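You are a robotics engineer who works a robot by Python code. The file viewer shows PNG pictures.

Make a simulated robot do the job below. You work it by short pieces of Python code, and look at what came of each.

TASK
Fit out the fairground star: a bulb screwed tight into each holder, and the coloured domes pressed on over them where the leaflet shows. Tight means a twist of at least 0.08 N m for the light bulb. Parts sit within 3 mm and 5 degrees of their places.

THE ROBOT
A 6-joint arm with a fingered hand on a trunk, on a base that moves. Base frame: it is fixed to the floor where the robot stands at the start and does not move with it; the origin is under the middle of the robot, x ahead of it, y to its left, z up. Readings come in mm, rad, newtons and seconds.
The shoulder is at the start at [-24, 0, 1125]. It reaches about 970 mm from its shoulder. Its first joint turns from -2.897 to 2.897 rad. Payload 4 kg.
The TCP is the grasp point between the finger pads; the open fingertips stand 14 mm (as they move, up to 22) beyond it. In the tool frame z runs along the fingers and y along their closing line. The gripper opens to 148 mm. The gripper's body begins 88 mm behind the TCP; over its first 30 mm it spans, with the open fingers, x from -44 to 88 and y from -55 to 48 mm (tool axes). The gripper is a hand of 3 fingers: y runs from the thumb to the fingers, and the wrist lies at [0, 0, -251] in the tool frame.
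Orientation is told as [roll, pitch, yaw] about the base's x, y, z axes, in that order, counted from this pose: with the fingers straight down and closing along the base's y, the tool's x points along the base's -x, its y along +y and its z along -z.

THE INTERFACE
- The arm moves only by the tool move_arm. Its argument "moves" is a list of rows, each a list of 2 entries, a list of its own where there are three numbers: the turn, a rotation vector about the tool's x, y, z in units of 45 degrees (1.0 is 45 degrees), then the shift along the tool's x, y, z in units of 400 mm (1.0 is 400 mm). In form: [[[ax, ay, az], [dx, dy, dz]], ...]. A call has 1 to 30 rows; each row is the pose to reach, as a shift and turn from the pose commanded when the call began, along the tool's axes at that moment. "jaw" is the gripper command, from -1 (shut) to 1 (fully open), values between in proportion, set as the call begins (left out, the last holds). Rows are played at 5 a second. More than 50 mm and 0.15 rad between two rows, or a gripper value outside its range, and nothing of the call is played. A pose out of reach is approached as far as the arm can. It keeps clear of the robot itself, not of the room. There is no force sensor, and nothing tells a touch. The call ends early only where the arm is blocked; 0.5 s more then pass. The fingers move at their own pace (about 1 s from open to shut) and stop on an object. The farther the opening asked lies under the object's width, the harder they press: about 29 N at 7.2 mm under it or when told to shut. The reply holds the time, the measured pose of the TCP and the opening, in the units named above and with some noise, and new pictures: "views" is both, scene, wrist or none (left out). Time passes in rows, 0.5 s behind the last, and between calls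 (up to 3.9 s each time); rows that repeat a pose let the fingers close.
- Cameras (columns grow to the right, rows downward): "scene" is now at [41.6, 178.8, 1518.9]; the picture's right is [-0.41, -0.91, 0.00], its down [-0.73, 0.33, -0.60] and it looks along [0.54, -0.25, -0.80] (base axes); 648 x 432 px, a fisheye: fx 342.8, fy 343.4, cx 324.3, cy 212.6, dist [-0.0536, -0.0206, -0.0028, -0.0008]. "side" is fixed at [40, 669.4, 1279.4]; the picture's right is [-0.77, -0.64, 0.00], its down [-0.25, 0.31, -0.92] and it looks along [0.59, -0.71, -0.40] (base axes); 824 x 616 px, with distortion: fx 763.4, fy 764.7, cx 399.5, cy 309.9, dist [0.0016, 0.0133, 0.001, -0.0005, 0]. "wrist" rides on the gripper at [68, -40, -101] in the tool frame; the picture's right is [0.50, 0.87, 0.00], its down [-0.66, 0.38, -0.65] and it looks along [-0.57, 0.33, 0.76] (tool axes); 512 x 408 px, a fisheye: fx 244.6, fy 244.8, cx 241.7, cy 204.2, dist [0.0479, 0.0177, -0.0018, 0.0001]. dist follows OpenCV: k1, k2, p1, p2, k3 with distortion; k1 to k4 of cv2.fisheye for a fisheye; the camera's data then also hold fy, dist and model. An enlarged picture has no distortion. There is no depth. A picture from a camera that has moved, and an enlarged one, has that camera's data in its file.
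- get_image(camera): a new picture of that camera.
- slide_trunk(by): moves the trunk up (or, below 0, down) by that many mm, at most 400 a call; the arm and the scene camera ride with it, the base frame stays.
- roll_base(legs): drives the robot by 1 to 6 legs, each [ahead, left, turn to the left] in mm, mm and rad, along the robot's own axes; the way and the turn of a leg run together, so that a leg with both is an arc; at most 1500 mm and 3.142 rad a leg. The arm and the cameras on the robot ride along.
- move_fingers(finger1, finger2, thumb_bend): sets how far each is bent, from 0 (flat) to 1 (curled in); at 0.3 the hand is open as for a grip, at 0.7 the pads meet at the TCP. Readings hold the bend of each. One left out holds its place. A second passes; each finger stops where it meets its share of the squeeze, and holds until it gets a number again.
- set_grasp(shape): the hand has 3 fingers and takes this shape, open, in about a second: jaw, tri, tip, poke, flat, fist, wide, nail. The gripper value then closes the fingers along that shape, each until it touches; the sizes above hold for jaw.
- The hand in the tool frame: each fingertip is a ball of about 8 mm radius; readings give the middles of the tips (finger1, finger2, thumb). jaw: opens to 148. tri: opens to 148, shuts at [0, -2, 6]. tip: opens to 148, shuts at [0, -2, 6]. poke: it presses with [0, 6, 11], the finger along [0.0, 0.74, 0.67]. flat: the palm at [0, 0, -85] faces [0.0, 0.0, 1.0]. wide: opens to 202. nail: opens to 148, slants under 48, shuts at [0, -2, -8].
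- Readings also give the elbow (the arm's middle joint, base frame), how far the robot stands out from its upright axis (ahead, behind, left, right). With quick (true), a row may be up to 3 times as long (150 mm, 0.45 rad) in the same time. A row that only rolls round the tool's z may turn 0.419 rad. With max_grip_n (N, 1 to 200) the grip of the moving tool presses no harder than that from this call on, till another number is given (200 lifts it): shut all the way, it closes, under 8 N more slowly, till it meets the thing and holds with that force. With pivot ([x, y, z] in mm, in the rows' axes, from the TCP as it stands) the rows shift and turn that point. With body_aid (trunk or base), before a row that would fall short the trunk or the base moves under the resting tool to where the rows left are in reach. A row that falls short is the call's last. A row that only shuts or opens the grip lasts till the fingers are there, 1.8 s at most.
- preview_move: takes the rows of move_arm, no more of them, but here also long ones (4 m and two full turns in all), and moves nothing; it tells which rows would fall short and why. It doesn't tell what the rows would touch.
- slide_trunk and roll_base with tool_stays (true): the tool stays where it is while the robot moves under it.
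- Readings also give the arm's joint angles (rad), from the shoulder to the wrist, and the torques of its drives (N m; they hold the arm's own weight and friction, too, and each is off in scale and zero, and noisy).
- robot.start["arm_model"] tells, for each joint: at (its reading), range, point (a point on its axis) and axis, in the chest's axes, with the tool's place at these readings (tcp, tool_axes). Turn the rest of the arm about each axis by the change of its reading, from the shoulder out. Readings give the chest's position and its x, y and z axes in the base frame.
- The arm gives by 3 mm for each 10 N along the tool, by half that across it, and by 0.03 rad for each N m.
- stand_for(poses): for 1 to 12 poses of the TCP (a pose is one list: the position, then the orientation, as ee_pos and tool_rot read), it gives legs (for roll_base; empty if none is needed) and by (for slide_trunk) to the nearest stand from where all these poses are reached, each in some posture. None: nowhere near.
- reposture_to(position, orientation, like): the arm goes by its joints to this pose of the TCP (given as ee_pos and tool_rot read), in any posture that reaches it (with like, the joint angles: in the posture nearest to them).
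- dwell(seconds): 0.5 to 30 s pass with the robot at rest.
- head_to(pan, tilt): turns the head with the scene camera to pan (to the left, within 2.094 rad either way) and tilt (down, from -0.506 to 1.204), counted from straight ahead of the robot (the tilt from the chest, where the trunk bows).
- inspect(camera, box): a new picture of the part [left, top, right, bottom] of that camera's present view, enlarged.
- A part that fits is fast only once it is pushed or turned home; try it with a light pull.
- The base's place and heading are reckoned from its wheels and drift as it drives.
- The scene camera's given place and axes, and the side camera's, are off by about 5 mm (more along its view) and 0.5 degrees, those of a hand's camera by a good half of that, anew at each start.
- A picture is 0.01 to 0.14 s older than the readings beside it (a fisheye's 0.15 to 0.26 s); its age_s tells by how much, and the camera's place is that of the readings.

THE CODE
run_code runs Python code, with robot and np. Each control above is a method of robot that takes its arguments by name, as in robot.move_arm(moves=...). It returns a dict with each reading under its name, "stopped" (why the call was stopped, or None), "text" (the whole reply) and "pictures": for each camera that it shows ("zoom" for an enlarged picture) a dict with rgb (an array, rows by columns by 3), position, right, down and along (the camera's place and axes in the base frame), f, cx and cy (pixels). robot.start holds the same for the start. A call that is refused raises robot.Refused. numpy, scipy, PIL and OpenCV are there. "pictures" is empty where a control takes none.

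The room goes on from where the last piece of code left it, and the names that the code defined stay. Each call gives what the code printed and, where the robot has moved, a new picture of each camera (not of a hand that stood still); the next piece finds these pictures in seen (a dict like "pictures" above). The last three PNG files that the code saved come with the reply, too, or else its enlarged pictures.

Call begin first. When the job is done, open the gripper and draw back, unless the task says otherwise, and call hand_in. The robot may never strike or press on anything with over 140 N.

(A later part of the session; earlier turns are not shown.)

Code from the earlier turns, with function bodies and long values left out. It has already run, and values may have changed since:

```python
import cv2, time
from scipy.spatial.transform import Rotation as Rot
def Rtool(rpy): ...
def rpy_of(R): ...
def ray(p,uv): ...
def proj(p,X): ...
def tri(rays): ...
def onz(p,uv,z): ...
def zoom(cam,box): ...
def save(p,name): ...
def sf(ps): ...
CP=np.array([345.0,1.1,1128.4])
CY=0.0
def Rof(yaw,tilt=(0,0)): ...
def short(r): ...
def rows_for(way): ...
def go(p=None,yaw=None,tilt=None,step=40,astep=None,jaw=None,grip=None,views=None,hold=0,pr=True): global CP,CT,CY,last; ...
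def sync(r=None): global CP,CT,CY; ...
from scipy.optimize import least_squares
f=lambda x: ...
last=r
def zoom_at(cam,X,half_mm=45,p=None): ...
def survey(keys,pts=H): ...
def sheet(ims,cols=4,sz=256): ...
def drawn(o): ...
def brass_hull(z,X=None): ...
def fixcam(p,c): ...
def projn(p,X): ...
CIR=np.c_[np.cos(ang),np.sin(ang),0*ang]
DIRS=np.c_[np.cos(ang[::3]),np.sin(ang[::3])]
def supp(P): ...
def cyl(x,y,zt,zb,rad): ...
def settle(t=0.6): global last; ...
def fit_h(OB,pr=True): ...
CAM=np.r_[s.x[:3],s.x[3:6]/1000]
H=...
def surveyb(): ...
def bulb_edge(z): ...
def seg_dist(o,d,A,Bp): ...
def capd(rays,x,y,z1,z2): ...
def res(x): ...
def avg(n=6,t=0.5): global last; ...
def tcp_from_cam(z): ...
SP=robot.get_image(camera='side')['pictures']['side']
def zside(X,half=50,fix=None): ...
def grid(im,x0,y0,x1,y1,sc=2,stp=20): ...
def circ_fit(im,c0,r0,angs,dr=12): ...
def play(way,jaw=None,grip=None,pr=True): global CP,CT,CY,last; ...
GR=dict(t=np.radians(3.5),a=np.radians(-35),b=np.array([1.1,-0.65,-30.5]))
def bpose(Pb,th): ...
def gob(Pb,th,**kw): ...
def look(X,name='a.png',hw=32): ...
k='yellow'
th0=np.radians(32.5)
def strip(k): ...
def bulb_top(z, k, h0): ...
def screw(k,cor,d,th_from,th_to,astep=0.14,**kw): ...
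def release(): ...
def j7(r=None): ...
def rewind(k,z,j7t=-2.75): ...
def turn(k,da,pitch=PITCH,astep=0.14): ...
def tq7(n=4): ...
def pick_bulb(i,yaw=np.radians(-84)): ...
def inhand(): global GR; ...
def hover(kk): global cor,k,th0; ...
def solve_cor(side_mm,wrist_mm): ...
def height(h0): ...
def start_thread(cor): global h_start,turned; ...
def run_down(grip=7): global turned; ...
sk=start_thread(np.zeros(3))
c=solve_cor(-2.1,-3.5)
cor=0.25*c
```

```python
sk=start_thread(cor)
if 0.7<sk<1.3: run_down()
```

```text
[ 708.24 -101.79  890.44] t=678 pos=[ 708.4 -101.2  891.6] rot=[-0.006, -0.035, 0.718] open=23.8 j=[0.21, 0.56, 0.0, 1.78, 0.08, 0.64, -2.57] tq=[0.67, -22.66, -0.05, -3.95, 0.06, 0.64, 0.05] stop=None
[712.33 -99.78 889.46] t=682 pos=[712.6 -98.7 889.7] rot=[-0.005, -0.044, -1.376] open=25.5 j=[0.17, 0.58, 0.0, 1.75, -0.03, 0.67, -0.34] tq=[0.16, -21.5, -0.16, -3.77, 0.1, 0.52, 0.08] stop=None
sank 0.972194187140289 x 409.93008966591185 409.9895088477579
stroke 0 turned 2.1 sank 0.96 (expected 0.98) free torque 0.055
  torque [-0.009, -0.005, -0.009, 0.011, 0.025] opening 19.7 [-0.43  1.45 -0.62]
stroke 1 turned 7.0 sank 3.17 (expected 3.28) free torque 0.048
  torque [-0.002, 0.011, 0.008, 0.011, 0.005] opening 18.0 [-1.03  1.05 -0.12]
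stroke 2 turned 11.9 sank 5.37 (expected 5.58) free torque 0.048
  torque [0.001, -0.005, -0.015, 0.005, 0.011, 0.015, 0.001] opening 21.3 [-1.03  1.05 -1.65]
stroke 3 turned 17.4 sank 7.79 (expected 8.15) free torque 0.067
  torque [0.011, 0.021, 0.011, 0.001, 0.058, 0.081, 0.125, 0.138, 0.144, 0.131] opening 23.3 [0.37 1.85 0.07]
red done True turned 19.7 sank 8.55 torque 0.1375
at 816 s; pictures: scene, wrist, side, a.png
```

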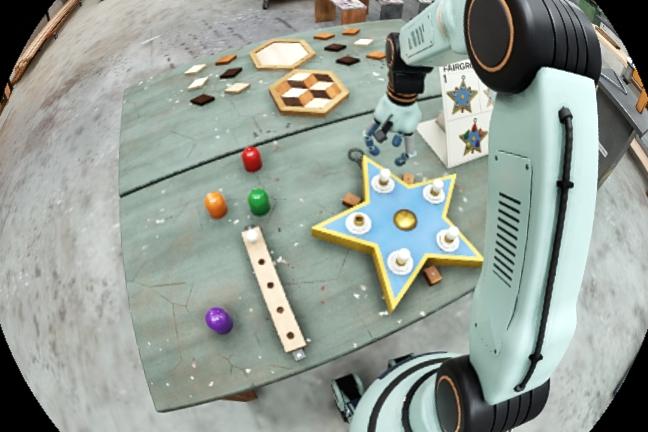

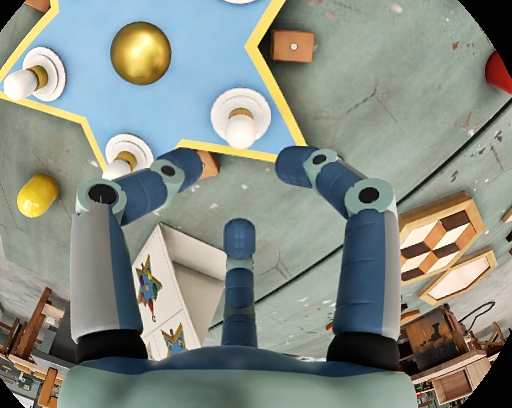

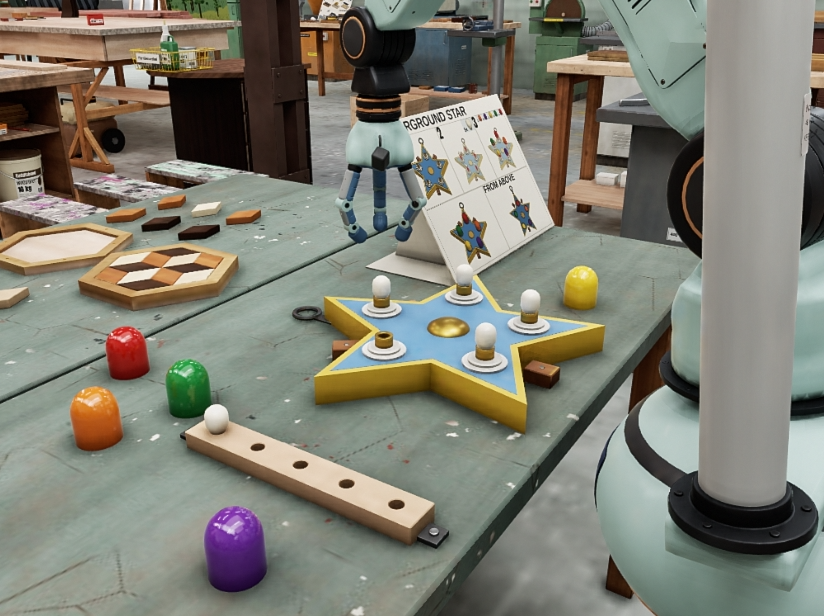

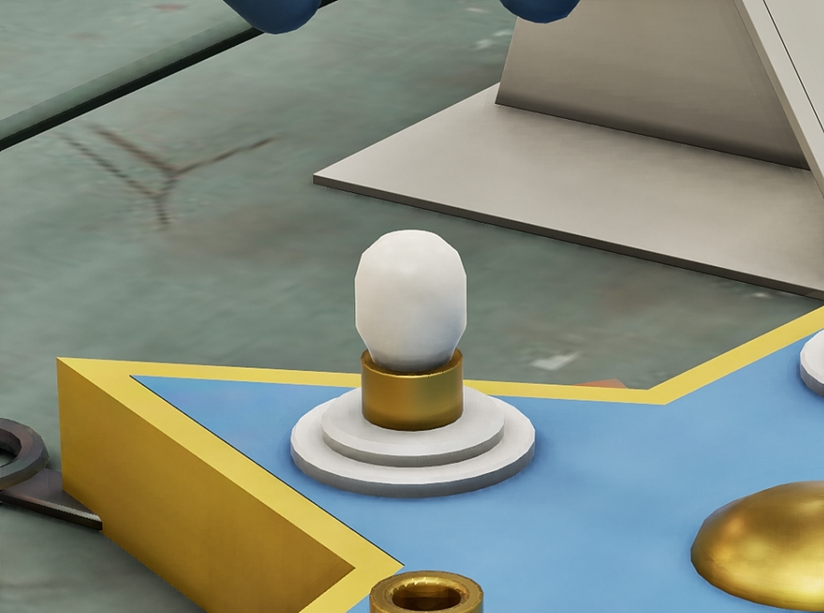

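```python
pick_bulb(0); inhand(); zs,zw=hover('green')
```

```text
bulb rel. TCP [2.33 0.43 0.  ] error [1.54 0.35 0.  ] ee [-1.76  0.89 -1.1 ]
22.5 [[16.0, 9.4, 4.4], [-17.4, 9.9, 4.6], [0.0, -16.1, 4.4]]
22.7
[[ -1.34 400.44 410.5  254.22]
 [ -3.43 427.51 428.5  261.33]
 [  0.76 403.68 405.5  267.14]] mean diff 4.290394921377792 tilt 2.1268296658018357 dir -64.70279078808721 base offset [1.67 1.86] [  0.36  -0.47 -29.88]
[624.14  -4.73 896.58] t=840 pos=[622.7  -3.2 896.5] rot=[0.031, 0.018, 0.715] open=22.2 j=[0.01, 0.41, 0.0, 2.08, 0.02, 0.56, -2.32] tq=[-0.08, -21.18, 0.02, -4.97, 0.06, -0.05, 0.02] stop=None
at 840 s; pictures: scene, wrist, side, b.png, a.png
```

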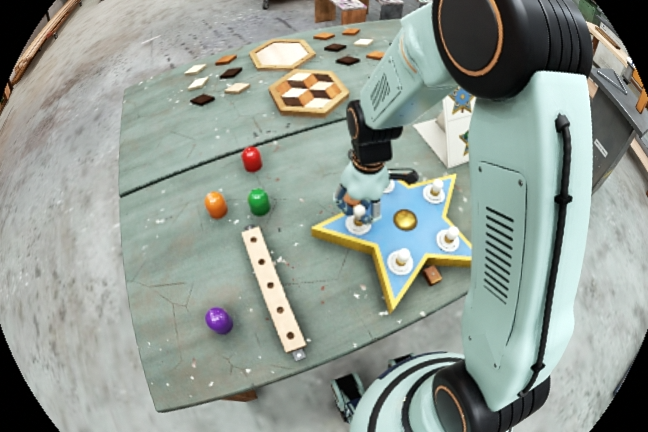

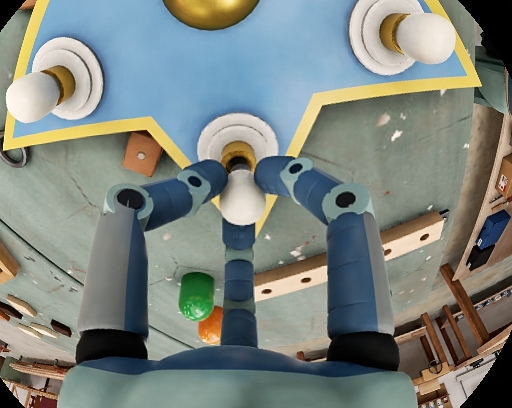

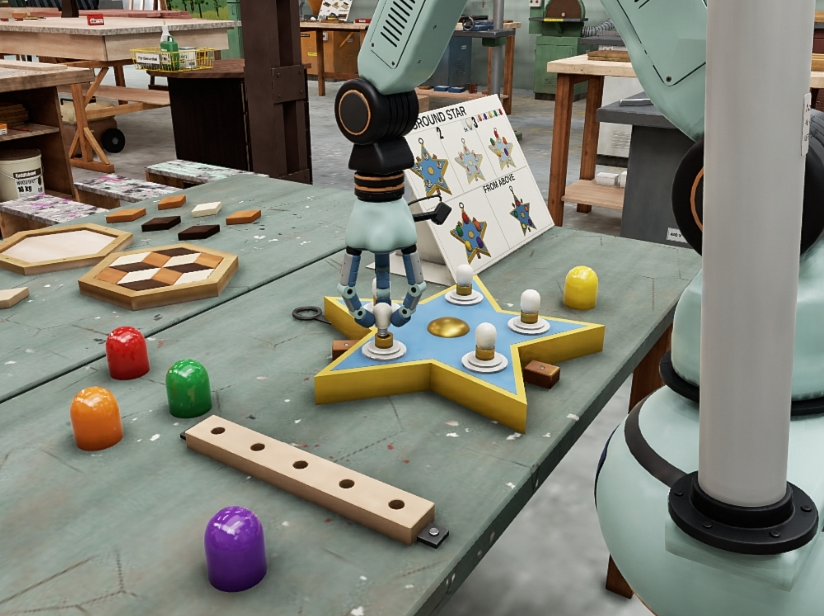

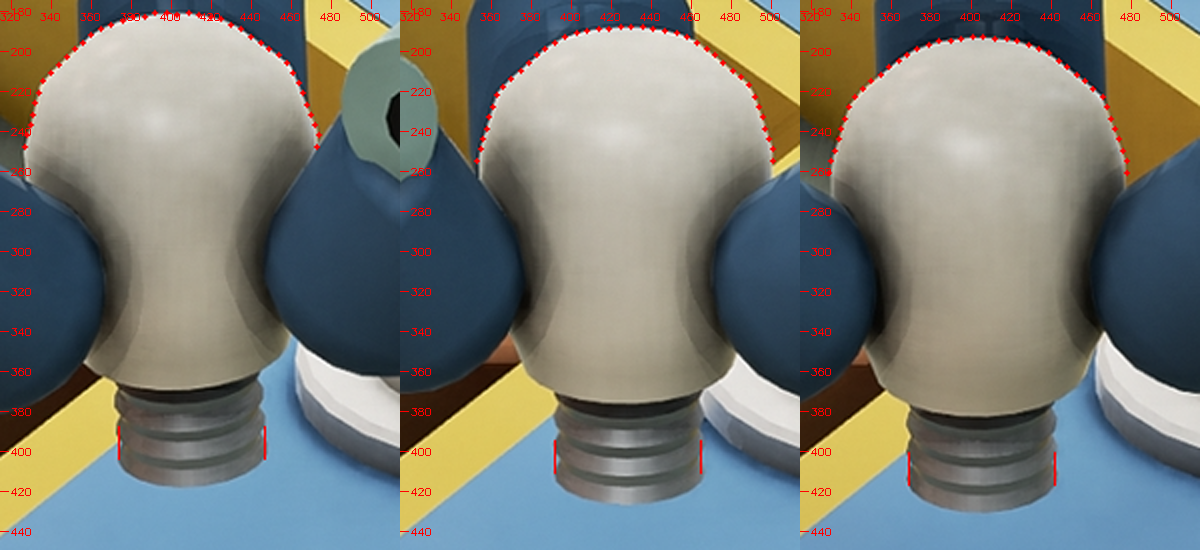

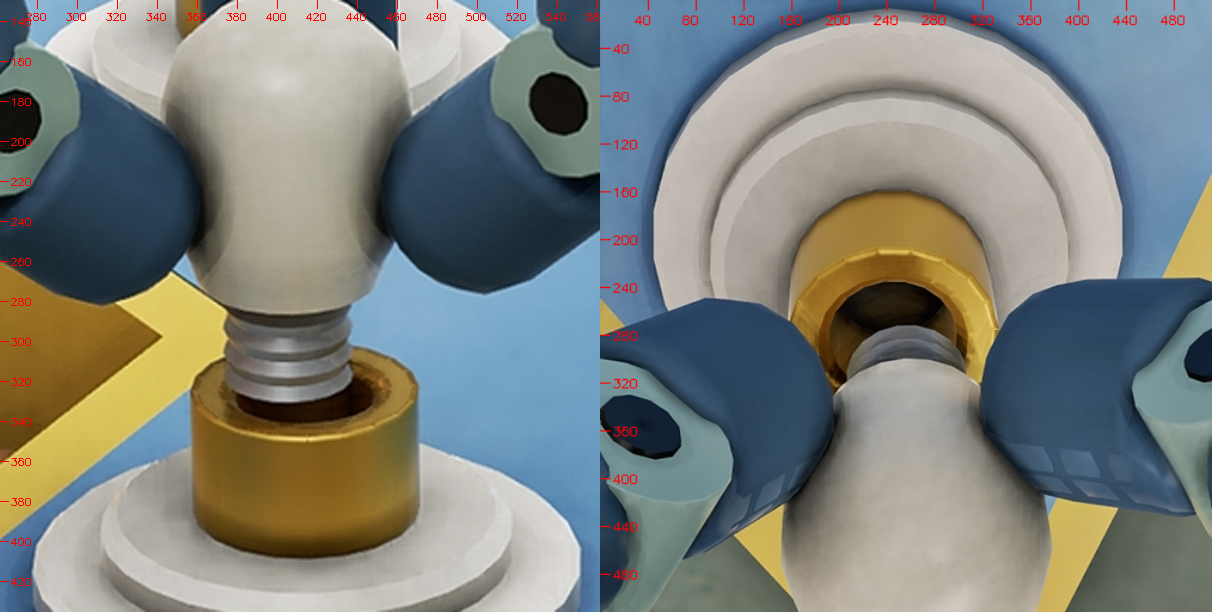

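```python
c=solve_cor(-1.8,1.5); print(c)
GR['b']=GR['b']-0.65*Rot.from_euler('z',-th0).apply(c); cor=0.35*c
gob(H[k]+cor+[0,0,3],th0,step=2); settle(0.8); zs,zw=look(H[k]+[0,0,3]); print(GR)
```

```text
[ 0.45 -3.27 -0.  ]
t=841 pos=[623.5  -6.6 896.6] rot=[0.031, 0.018, 0.715] open=22.2 j=[0.02, 0.41, 0.0, 2.07, 0.02, 0.56, -2.33] tq=[0.14, -20.69, 0.1, -5.18, 0.05, 0.03, 0.07] stop=None
{'t': np.float64(0.037120180297332675), 'a': np.float64(-1.1292767344811785), 'b': array([  1.53,   1.33, -29.88])}
at 842 s; pictures: scene, wrist, side, a.png
```

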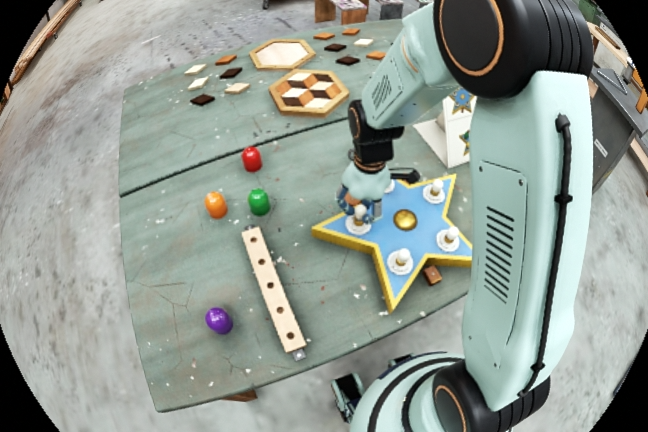

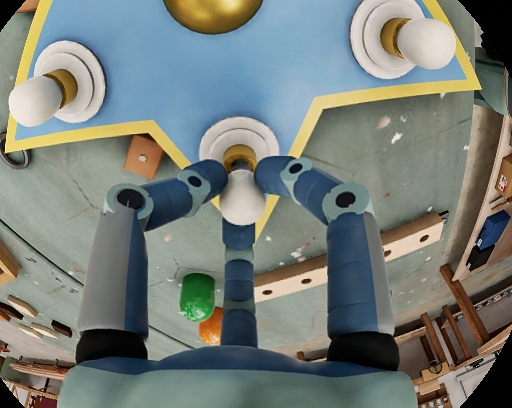

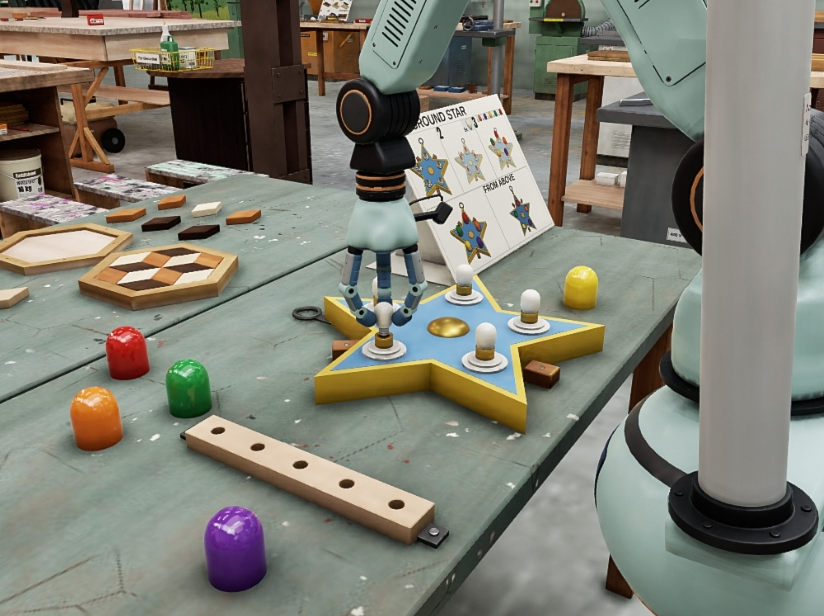

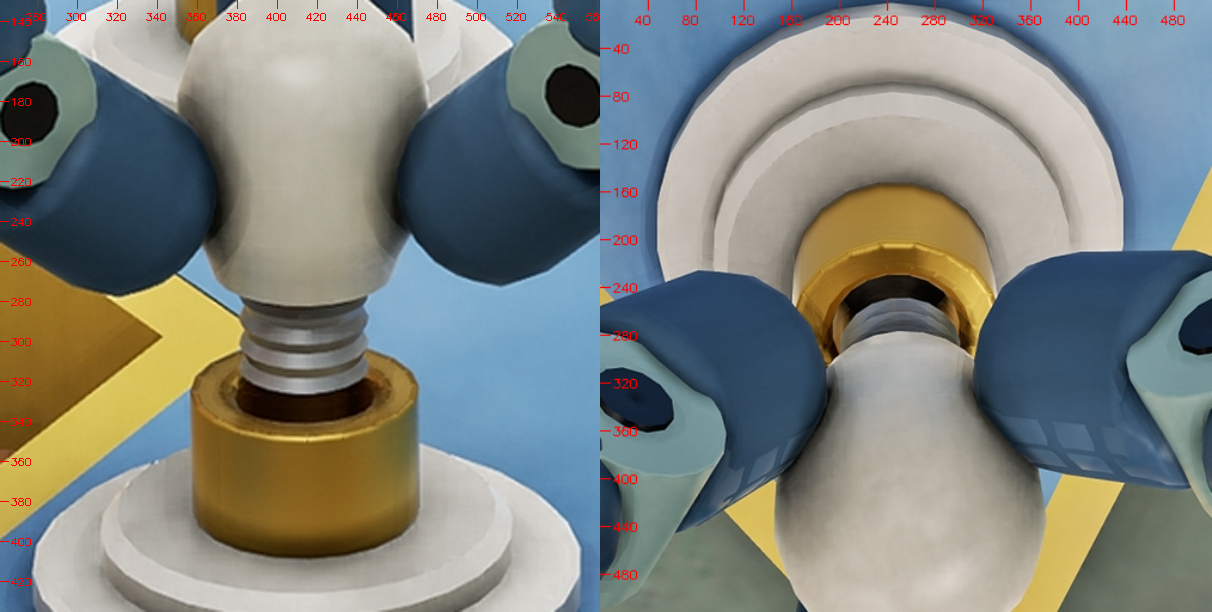

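```python
cor=cor+solve_cor(0,0.5)
sk=start_thread(cor)
if 0.7<sk<1.3: run_down(7.5)
```

```text
[624.97  -8.43 889.54] t=844 pos=[623.4  -6.9 890.7] rot=[0.031, 0.018, 0.715] open=22.2 j=[0.02, 0.42, 0.0, 2.07, 0.03, 0.55, -2.33] tq=[0.34, -19.61, -0.18, -4.25, -0.06, -0.27, 0.02] stop=None
[621.75  -5.38 888.56] t=848 pos=[619.5  -4.3 887.9] rot=[0.032, 0.013, -1.372] open=22.1 j=[0.02, 0.4, 0.0, 2.14, 0.06, 0.44, -0.27] tq=[2.11, -19.24, -0.23, -5.16, -0.28, -0.78, 0.1] stop=None
sank 0.9119175637535832 x 411.9630762612002 412.11922890012596
stroke 0 turned 2.1 sank 0.91 (expected 0.98) free torque 0.048
  torque [0.001, 0.008, 0.021, 0.015, 0.015] opening 21.6 [-1.21 -0.9   0.28]
stroke 1 turned 7.0 sank 3.18 (expected 3.28) free torque 0.062
  torque [-0.005, -0.002, 0.018, 0.015, -0.009] opening 20.0 [ 1.09 -0.   -0.72]
stroke 2 turned 11.9 sank 3.71 (expected 5.58) free torque 0.057
  torque [0.005, 0.008, -0.002, 0.015, 0.025, 0.005, 0.038] opening 20.6 [-0.91  1.9  -1.45]
stroke 3 turned 17.4 sank 7.88 (expected 8.15) free torque 0.058
  torque [0.005, 0.011, 0.015, -0.015, 0.068, 0.151, 0.152, 0.145, 0.077, 0.131, 0.202] opening 21.6 [-1.01  1.2  -0.13]
green done True turned 19.8 sank 8.58 torque 0.1665
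at 988 s; pictures: scene, wrist, side, a.png
```

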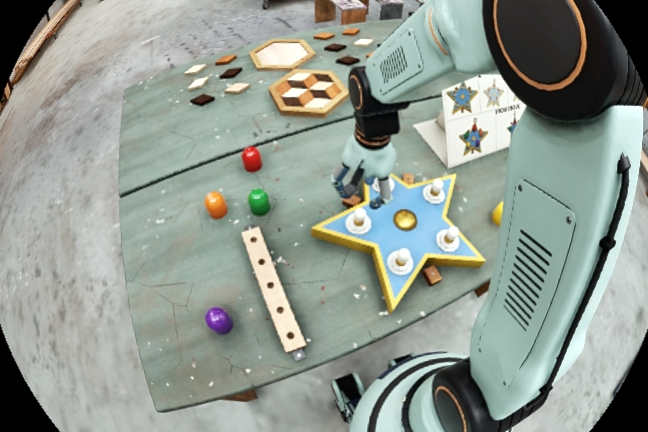

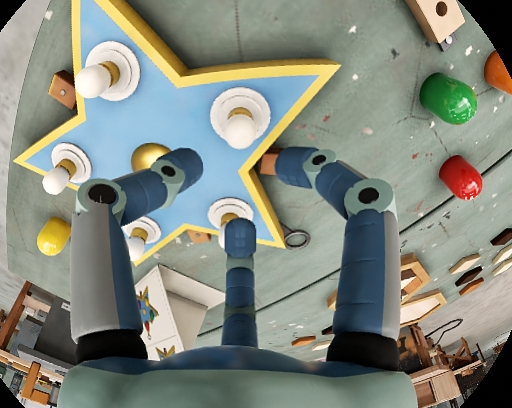

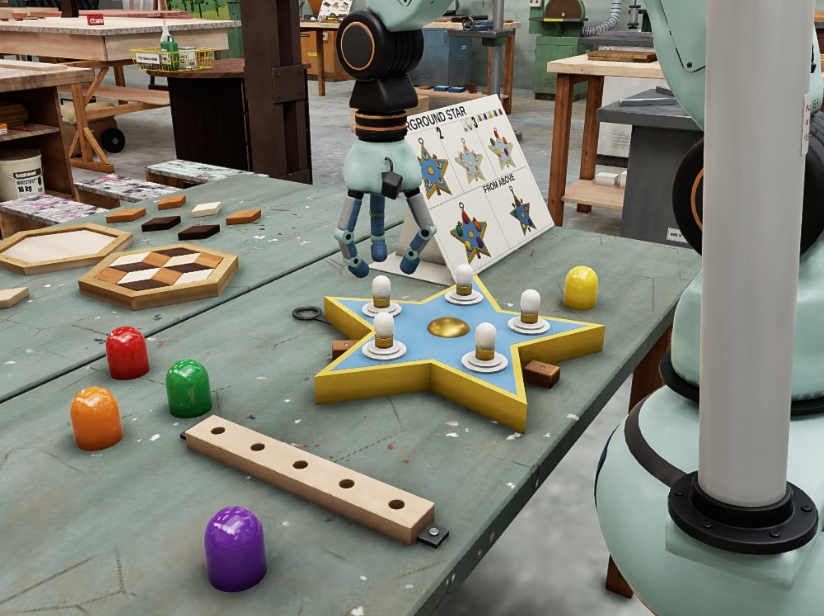

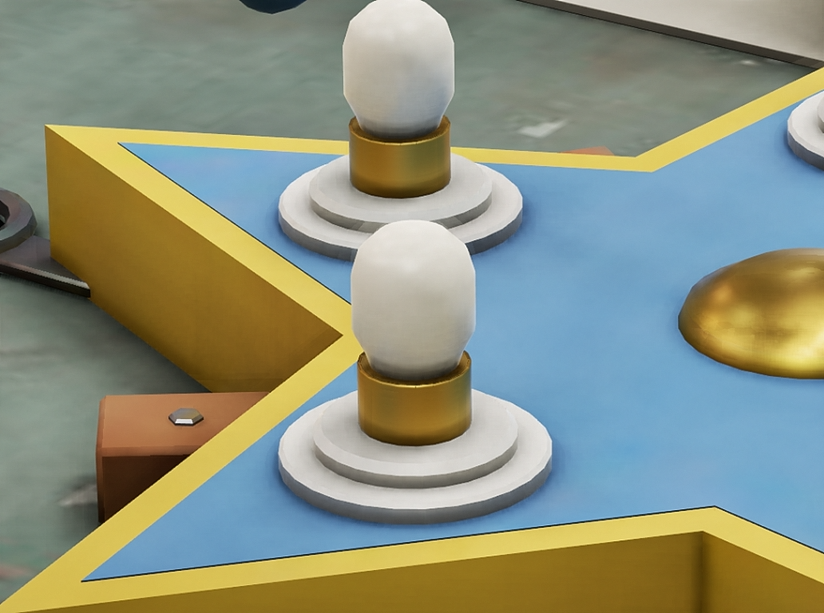

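```python
D={'purple':np.array([492,353,830.]),'orange':np.array([790,313,830.]),'green':np.array([765,204,830.]),'red':np.array([914,195,830.]),'yellow':np.array([543,-401,830.])}
def preview(p,yaw=None,tilt=(0,0)):
    r=robot.preview_move(moves=rows_for([(np.array(p,float),CY if yaw is None else yaw,np.array(tilt,float))])); return r['text'] if isinstance(r,dict) else r
for kk,p in D.items():
    print(kk,preview(p+[0,0,5]),'|',preview(p+[0,0,110]))
```

```text
purple every row is in reach
fingertips at the last pose, as now bent (base frame): [[496.0, 382.0, 827.0], [513.0, 333.0, 827.0], [460.0, 344.0, 827.0]] | every row is in reach
fingertips at the last pose, as now bent (base frame): [[496.0, 383.0, 932.0], [513.0, 334.0, 932.0], [460.0, 344.0, 932.0]]
orange every row is in reach
fingertips at the last pose, as now bent (base frame): [[794.0, 344.0, 827.0], [811.0, 294.0, 827.0], [759.0, 305.0, 827.0]] | every row is in reach
fingertips at the last pose, as now bent (base frame): [[794.0, 344.0, 932.0], [811.0, 295.0, 932.0], [759.0, 305.0, 932.0]]
green every row is in reach
fingertips at the last pose, as now bent (base frame): [[770.0, 234.0, 827.0], [787.0, 185.0, 827.0], [734.0, 196.0, 827.0]] | every row is in reach
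fingertips at the last pose, as now bent (base frame): [[770.0, 235.0, 932.0], [787.0, 186.0, 932.0], [734.0, 196.0, 932.0]]
red would fall short: row 1 (row 1: the arm is stretched; short by 17.0 mm and 0.0 rad; no clear posture reaches the last pose from here; it does with the base 100.0 mm ahead and 0.0 to the left; it does with the tool turned by [0.471, -0.244, 0.0] rad about the base axes; with body_aid the robot looks for a place from which the rows are in reach)
fingertips at the last pose, as now bent (base frame): [[919.0, 226.0, 827.0], [936.0, 177.0, 828.0], [883.0, 187.0, 828.0]] | would fall short: row 1 (row 1: the arm is stretched; short by 18.0 mm and 0.0 rad; no clear posture reaches the last pose from here; it does with the base 100.0 mm ahead and 0.0 to the left; it does with the tool turned by [0.471, -0.244, 0.0] rad about the base axes; with body_aid the robot looks for a place from which the rows are in reach)
fingertips at the last pose, as now bent (base frame): [[919.0, 226.0, 932.0], [936.0, 177.0, 933.0], [883.0, 187.0, 933.0]]
yellow every row is in reach
fingertips at the last pose, as now bent (base frame): [[550.0, -371.0, 829.0], [567.0, -421.0, 829.0], [514.0, -410.0, 829.0]] | every row is in reach
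fingertips at the last pose, as now bent (base frame): [[550.0, -371.0, 934.0], [567.0, -420.0, 934.0], [514.0, -410.0, 934.0]]
at 988 s; pictures: scene, wrist, side
```

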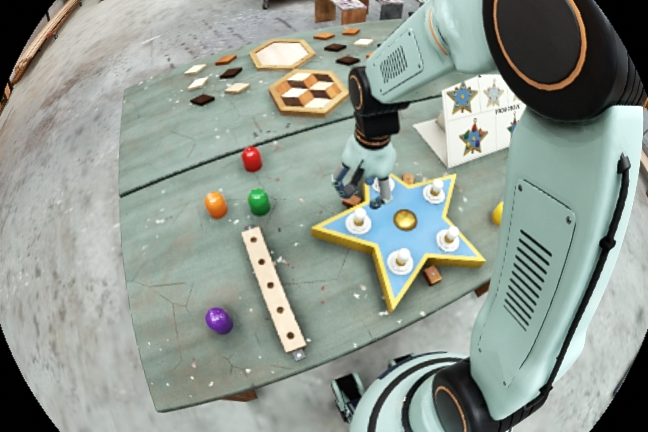

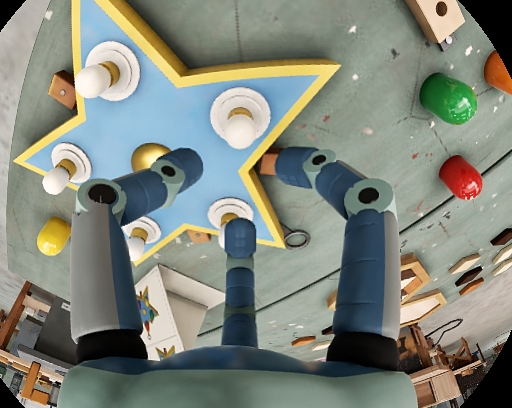

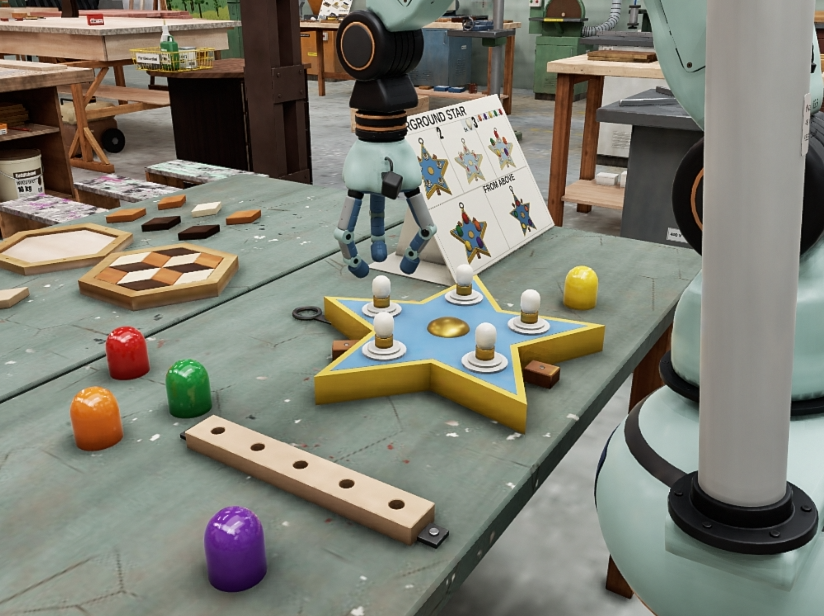

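```python
HUE={'purple':(125,150),'orange':(5,19),'green':(45,80),'red':(170,5),'yellow':(20,33)}
def dome_mask(z,kk,X=None):
    im=z['rgb']; hsv=cv2.cvtColor(im,cv2.COLOR_RGB2HSV).astype(int); a,b=HUE[kk]
    hm=((hsv[...,0]>=a)&(hsv[...,0]<=b)) if a<b else ((hsv[...,0]>=a)|(hsv[...,0]<=b))
    m=(hm&(hsv[...,1]>120)&(hsv[...,2]>25)).astype(np.uint8); m=cv2.morphologyEx(m,cv2.MORPH_OPEN,np.ones((3,3),np.uint8))
    n,lab,st,cen=cv2.connectedComponentsWithStats(m)
    if n<2: return None
    i=1+np.argmax(st[1:,4]); x,y,w_,h_,a=st[i]
    if x==0 or y==0 or x+w_>=im.shape[1] or y+h_>=im.shape[0]: return None
    return cv2.convexHull(np.argwhere(lab==i)[:,::-1].astype(np.int32))[:,0].astype(float)
DO=[]
def surveyd(ks=None):
    w=robot.get_image(camera='wrist')['pictures']['wrist']
    for kk in (ks or D):
        uv=proj(w,D[kk])
        if not (150<uv[0]<330 and 45<uv[1]<225): continue
        z=zoom_at('wrist',D[kk],half_mm=58,p=w); DO.append(dict(k=kk,z=z,hull=dome_mask(z,kk)))
go([CP[0],CP[1],980],jaw=1,pr=False)
for p,ys in [([760,230,960],[0.0,-1.0]),([790,270,960],[-1.6,-3.0]),([840,190,960],[-3.4,-1.6,0.3]),([492,353,950],[0.3,-1.6,-3.3])]:
    for y in ys:
        go(p,yaw=y,pr=False); settle(0.8); surveyd()
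go([560,100,990],yaw=-1.57,pr=False); go([543,-390,990],pr=False)
for y in [-1.57,0.2,-3.4]:
    go([540,-395,950],yaw=y,pr=False); settle(0.8); surveyd()
print(short(last))
save(sheet([drawn(o) for o in DO],7,170),'a.png'); print([(o['k'],o['hull'] is not None) for o in DO])
```

```text
t=1025 pos=[ 540.7 -394.4  949. ] rot=[0.006, -0.002, 2.883] open=147.2 j=[0.87, 0.52, 0.0, 1.72, 0.13, 0.81, 0.87] tq=[1.85, -23.98, -0.28, -6.56, 0.07, -0.09, 0.06] stop=None
[('orange', True), ('green', True), ('red', True), ('green', True), ('red', True), ('orange', True), ('green', True), ('red', True), ('orange', True), ('green', True), ('green', True), ('green', True), ('red', True), ('green', True), ('red', True), ('purple', True), ('purple', True), ('purple', True), ('yellow', True), ('yellow', True), ('yellow', True)]
at 1025 s; pictures: scene, wrist, side, a.png
```

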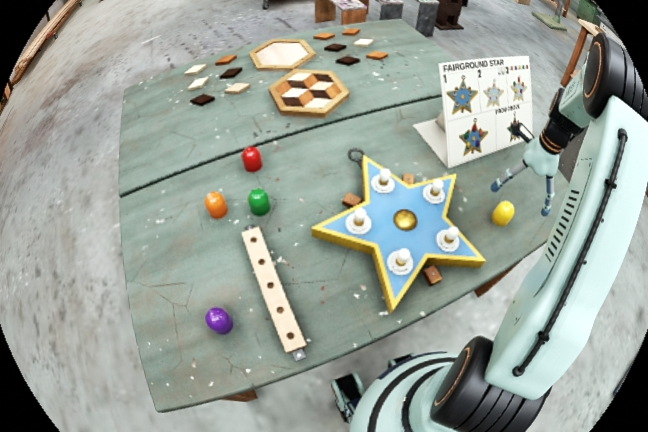

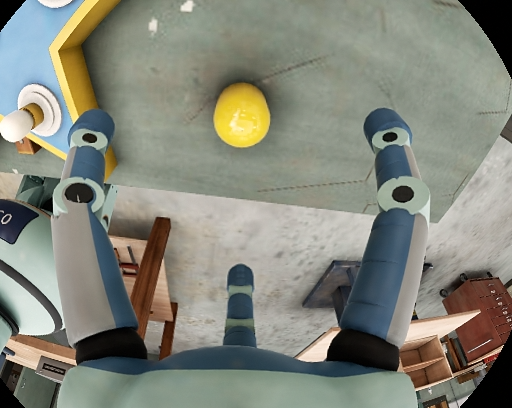

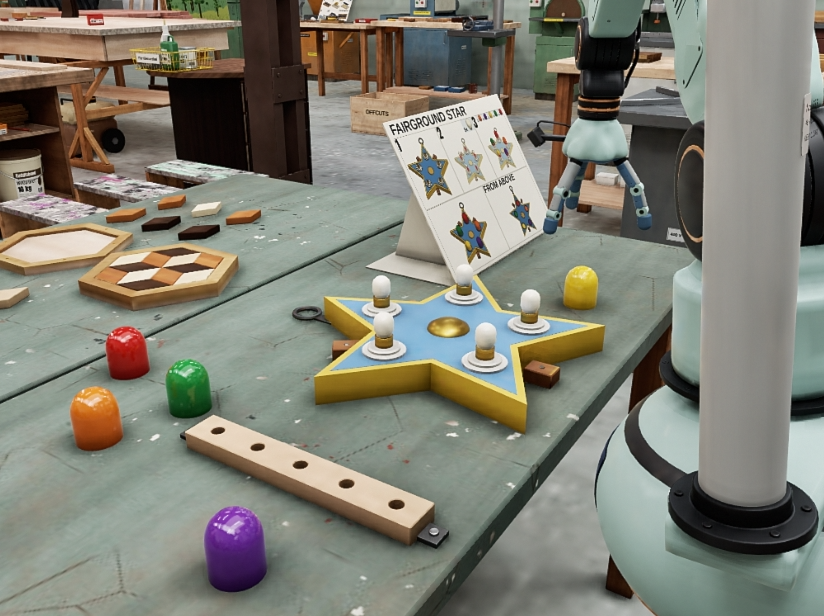

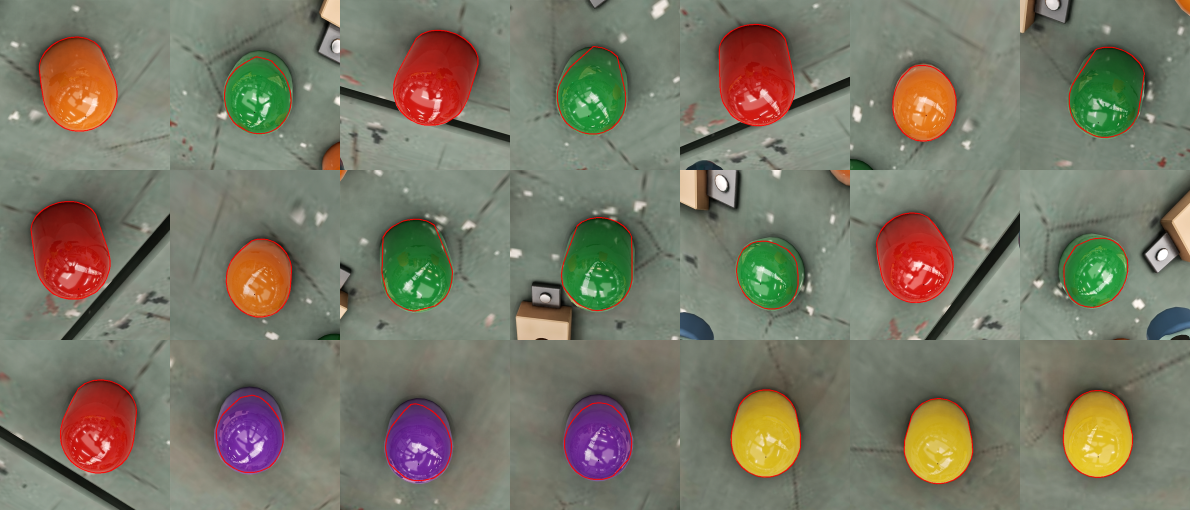

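```python
def dome_pts(x,y,zb,zc,rad):
    P=[CIR*rad+[x,y,zb]]
    for e in np.radians(np.arange(0,91,10)): P.append(CIR*rad*np.cos(e)+[x,y,zc+rad*np.sin(e)])
    return np.vstack(P)
dk=list(D)
def res(x):
    out=[]
    for o in DO:
        i=dk.index(o['k']); q=fixcam(o['z'],CAM); dist=np.linalg.norm(D[o['k']]-q['position'])
        e=(supp(projn(q,dome_pts(x[3+2*i],x[4+2*i],*x[:3])))-supp(o['hull']))*dist/q['f']
        if o['k'] in('purple','green'): e=e*(DIRS[:,1]>-0.3)
        out.append(e)
    return np.concatenate(out)
s3=least_squares(res,np.r_[798,835,25,np.array([D[kk][:2] for kk in dk]).ravel()],loss='soft_l1',f_scale=0.5)
print(s3.x[:3],dict(zip(dk,s3.x[3:].reshape(-1,2))),np.sqrt((s3.fun.reshape(-1,16)**2).mean(1)))
for i,kk in enumerate(dk): D[kk]=np.array([*s3.x[3+2*i:5+2*i],830])
ZB,ZC,DR=s3.x[:3]
z=zoom('side',[170,495,303,595]); save(z,'a.png'); print(z['f'],np.linalg.norm(D['purple']-z['position']))
```

```text
[796.4  836.41  25.25] {'purple': array([491.25, 349.35]), 'orange': array([786.1 , 311.43]), 'green': array([760.4 , 202.71]), 'red': array([906.09, 195.36]), 'yellow': array([ 543.54, -397.6 ])} [0.46 0.61 0.66 0.33 0.3  0.81 0.72 1.08 0.5  0.48 0.58 2.42 1.07 1.59 0.64 0.89 0.85 0.98 0.95 0.89 0.58]
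4695.2 712.755414382236
at 1025 s; pictures: a.png
```

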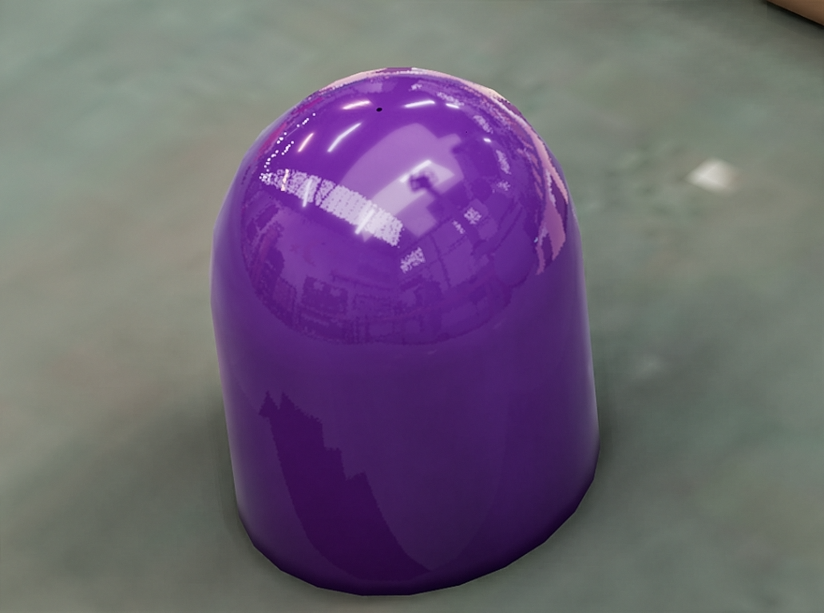

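```python
def dome_rel(kk,p_guess):
    w=robot.get_image(camera='wrist')['pictures']['wrist']; z=zoom_at('wrist',p_guess,half_mm=55,p=w); hull=dome_mask(z,kk)
    if hull is None: return None,z
    q=fixcam(z,CAM); dist=np.linalg.norm(p_guess-q['position'])
    s=least_squares(lambda x:(supp(projn(q,dome_pts(x[0],x[1],ZB,ZC,DR)))-supp(hull))*dist/q['f']*(DIRS[:,1]>-0.3),p_guess[:2],loss='soft_l1',f_scale=0.5)
    p0,R=tcp_from_cam(z); return np.r_[s.x-p0[:2],0],z
def around_dome(kk,yaw):
    go([CP[0],CP[1],985],tilt=(0,0),pr=False)
    go([D[kk][0],D[kk][1],985],yaw=yaw,jaw=0.0,pr=False)
    go([D[kk][0],D[kk][1],890],pr=False); go([D[kk][0],D[kk][1],828],step=15,pr=False); settle()
    e,z=dome_rel(kk,D[kk]); print('dome rel TCP',e,'ee',np.array(last['ee_pos'])-CP,short(last))
    zs=zside(CP-[-4,3,7],half=60); save(np.hstack([cv2.resize(zs['rgb'],(688,512)),cv2.resize(z['rgb'],(512,512))]),'a.png')
    return e
go([540,-395,1000],pr=False); go([560,-100,1000],yaw=-1.57,pr=False)
e=around_dome('orange',np.radians(-60))
```

```text
dome rel TCP [ 4.6  -3.32  0.  ] ee [-2.1   0.57 -1.6 ] t=1035 pos=[784.  312.  826.4] rot=[-0.003, -0.002, -1.044] open=73.6 j=[-0.49, 1.03, 0.0, 1.03, -0.08, 0.96, 0.0] tq=[-1.8, -33.0, 0.04, -7.01, 0.08, -0.03, 0.06] stop=None
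at 1035 s; pictures: scene, wrist, side, a.png
```

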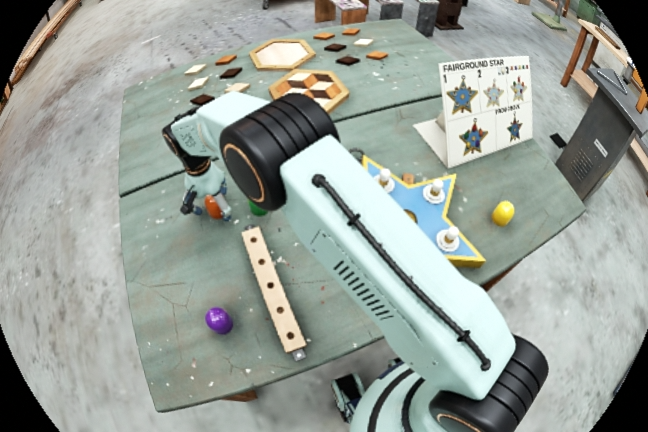

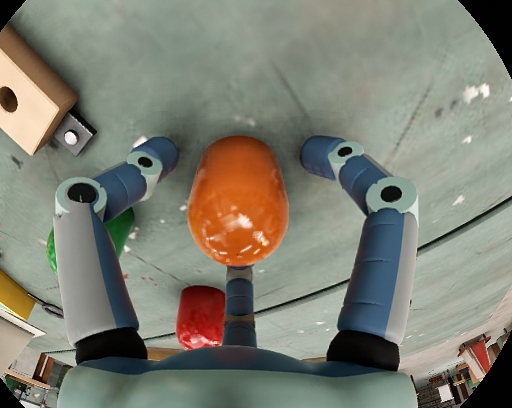

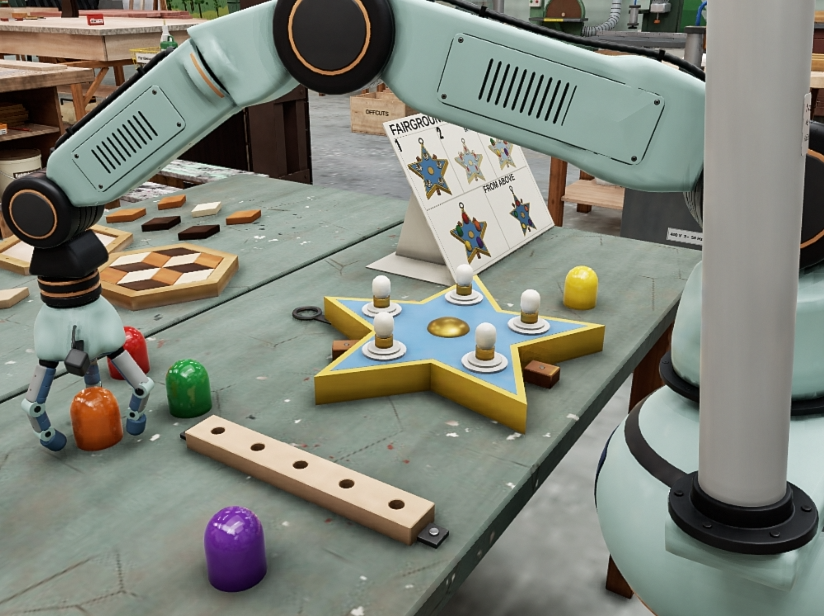

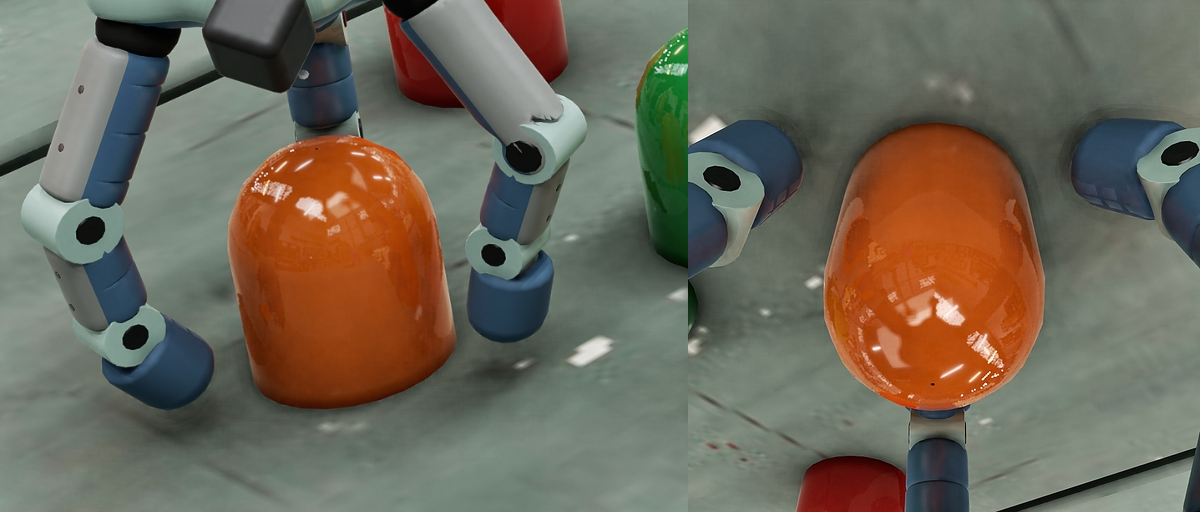

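```python
go(CP+[2.8,-1.4,1],pr=False); settle()
go(jaw=-1,grip=12,hold=7); print(last['fingertips'])
go(CP+[0,0,20],step=7,pr=False); go([CP[0],CP[1],940],pr=False)
def dome_inhand(kk):
    go([560,170,940],pr=False); ims=[]; out=[]
    v=SP['position']-CP; az=np.arctan2(v[1],v[0])
    for y in az+np.radians([-210,-330,-90]):
        go(yaw=y,pr=False); settle(0.8)
        z=zside(CP-[-4,3,7],half=50); out.append(dict(z=z,y=y,CP=CP.copy(),ee=np.array(last['ee_pos']),hull=dome_mask(z,kk))); ims.append(drawn(out[-1])[60:560,212:612])
    save(np.hstack(ims),'b.png'); return out
DI=dome_inhand('orange'); print(short(last))
```

```text
t=1039 pos=[787.6 311.  828.2] rot=[-0.003, -0.002, -1.044] open=45.6 j=[-0.49, 1.04, 0.0, 1.01, -0.08, 0.98, 0.0] tq=[-1.56, -32.7, -0.05, -7.23, 0.06, -0.05, 0.09] stop=None
[[28.3, 16.5, 5.6], [-27.3, 15.7, 4.5], [-0.3, -27.7, 4.6]]
t=1051 pos=[558.4 168.9 938.5] rot=[0.0, -0.001, 0.807] open=45.5 j=[-0.46, 0.26, 0.0, 2.18, -0.11, 0.58, -1.83] tq=[-0.76, -18.26, -0.09, -5.41, 0.04, -0.04, 0.08] stop=None
at 1051 s; pictures: scene, wrist, side, b.png
```

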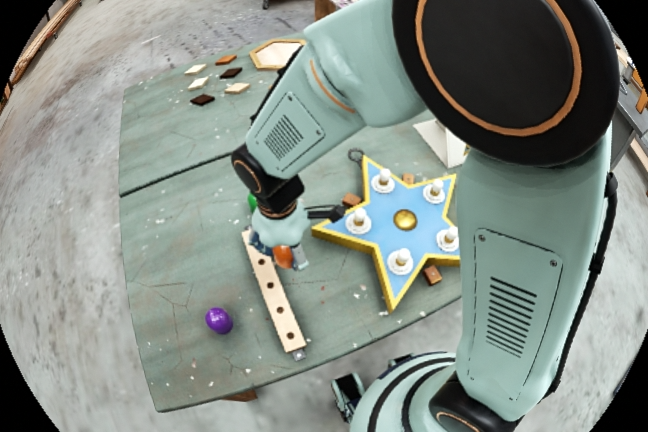

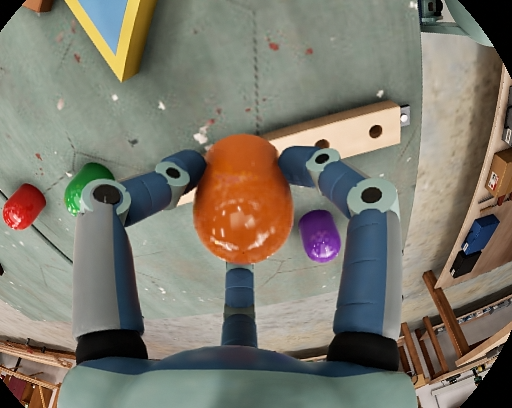

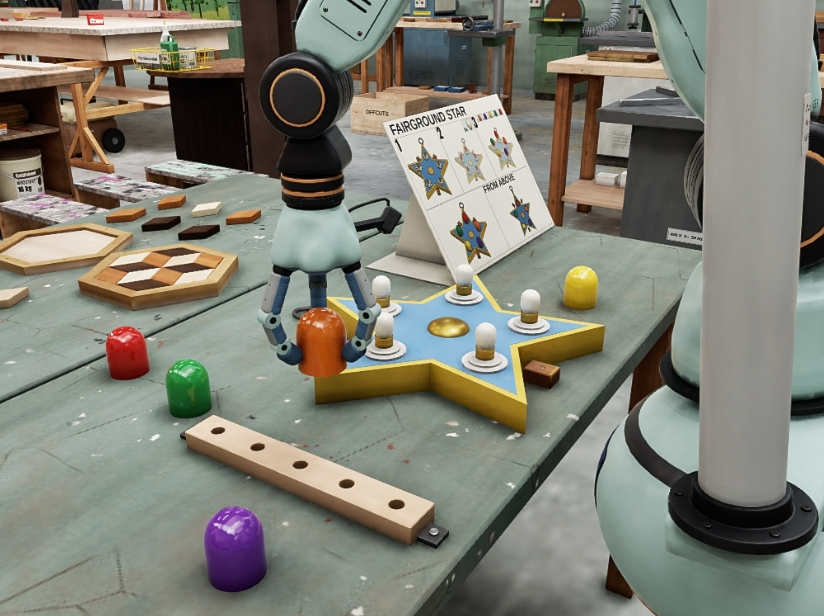

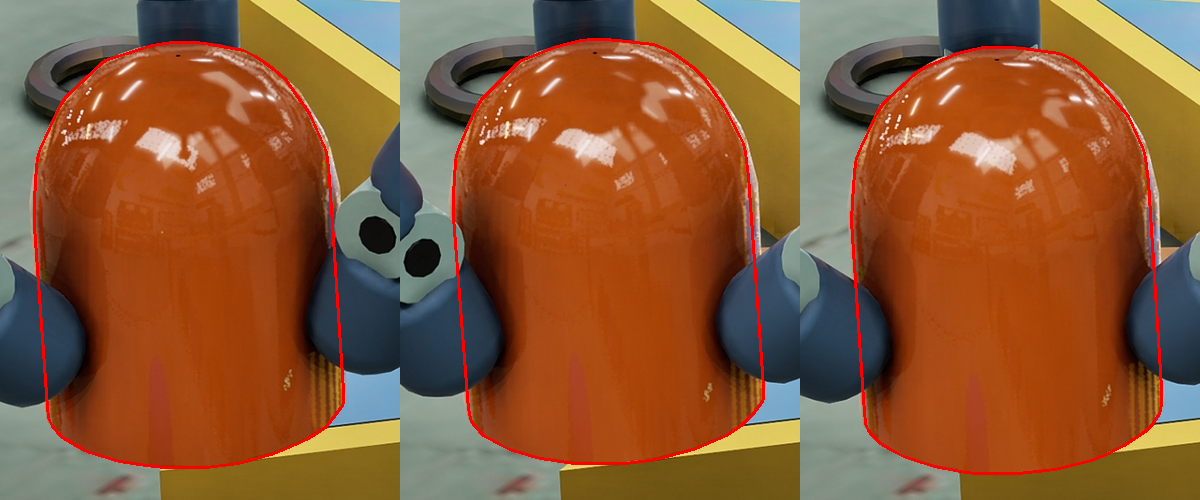

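```python
GR=dict(t=0.0,a=0.0,b=np.array([-0.7,2.0,-32.0]))
ZS=849.8
def dlook(k,name='a.png'):
    X=np.array([H[k][0],H[k][1],ZS]); zs=zside(X-[-4,3,7],half=50); zw=zoom_at('wrist',X+[0,0,3],half_mm=42)
    save(np.hstack([grid(zs['rgb'],232,130,592,436,2),cv2.resize(grid(zw['rgb'],0,0,zw['rgb'].shape[1],zw['rgb'].shape[0],1,40),(612,612))]),name); return zs,zw
def dpos(d): return np.array([H[k][0],H[k][1],ZS+d])+cor
def dhover(kk):
    global k,th0,cor
    k=kk; v=SP['position']-H[k]; th0=np.arctan2(v[1],v[0])-np.radians(90); cor=np.zeros(3)
    if k in('purple','orange'): th0-=0.08
    go([CP[0],CP[1],985],pr=False)
    gob(dpos(103),th0,pr=False); gob(dpos(55),th0,pr=False); gob(dpos(3),th0,step=12,pr=False); settle(0.8)
    print(CP,short(last)); return dlook(k)
zs,zw=dhover('orange')
```

```text
[ 647.56 -217.46  884.8 ] t=1058 pos=[ 647.7 -216.1  885.3] rot=[-0.004, 0.003, 0.521] open=45.6 j=[0.45, 0.56, 0.0, 1.84, 0.09, 0.63, -2.62] tq=[1.02, -24.64, -0.01, -5.62, 0.04, -0.12, 0.04] stop=None
at 1058 s; pictures: scene, wrist, side, a.png
```

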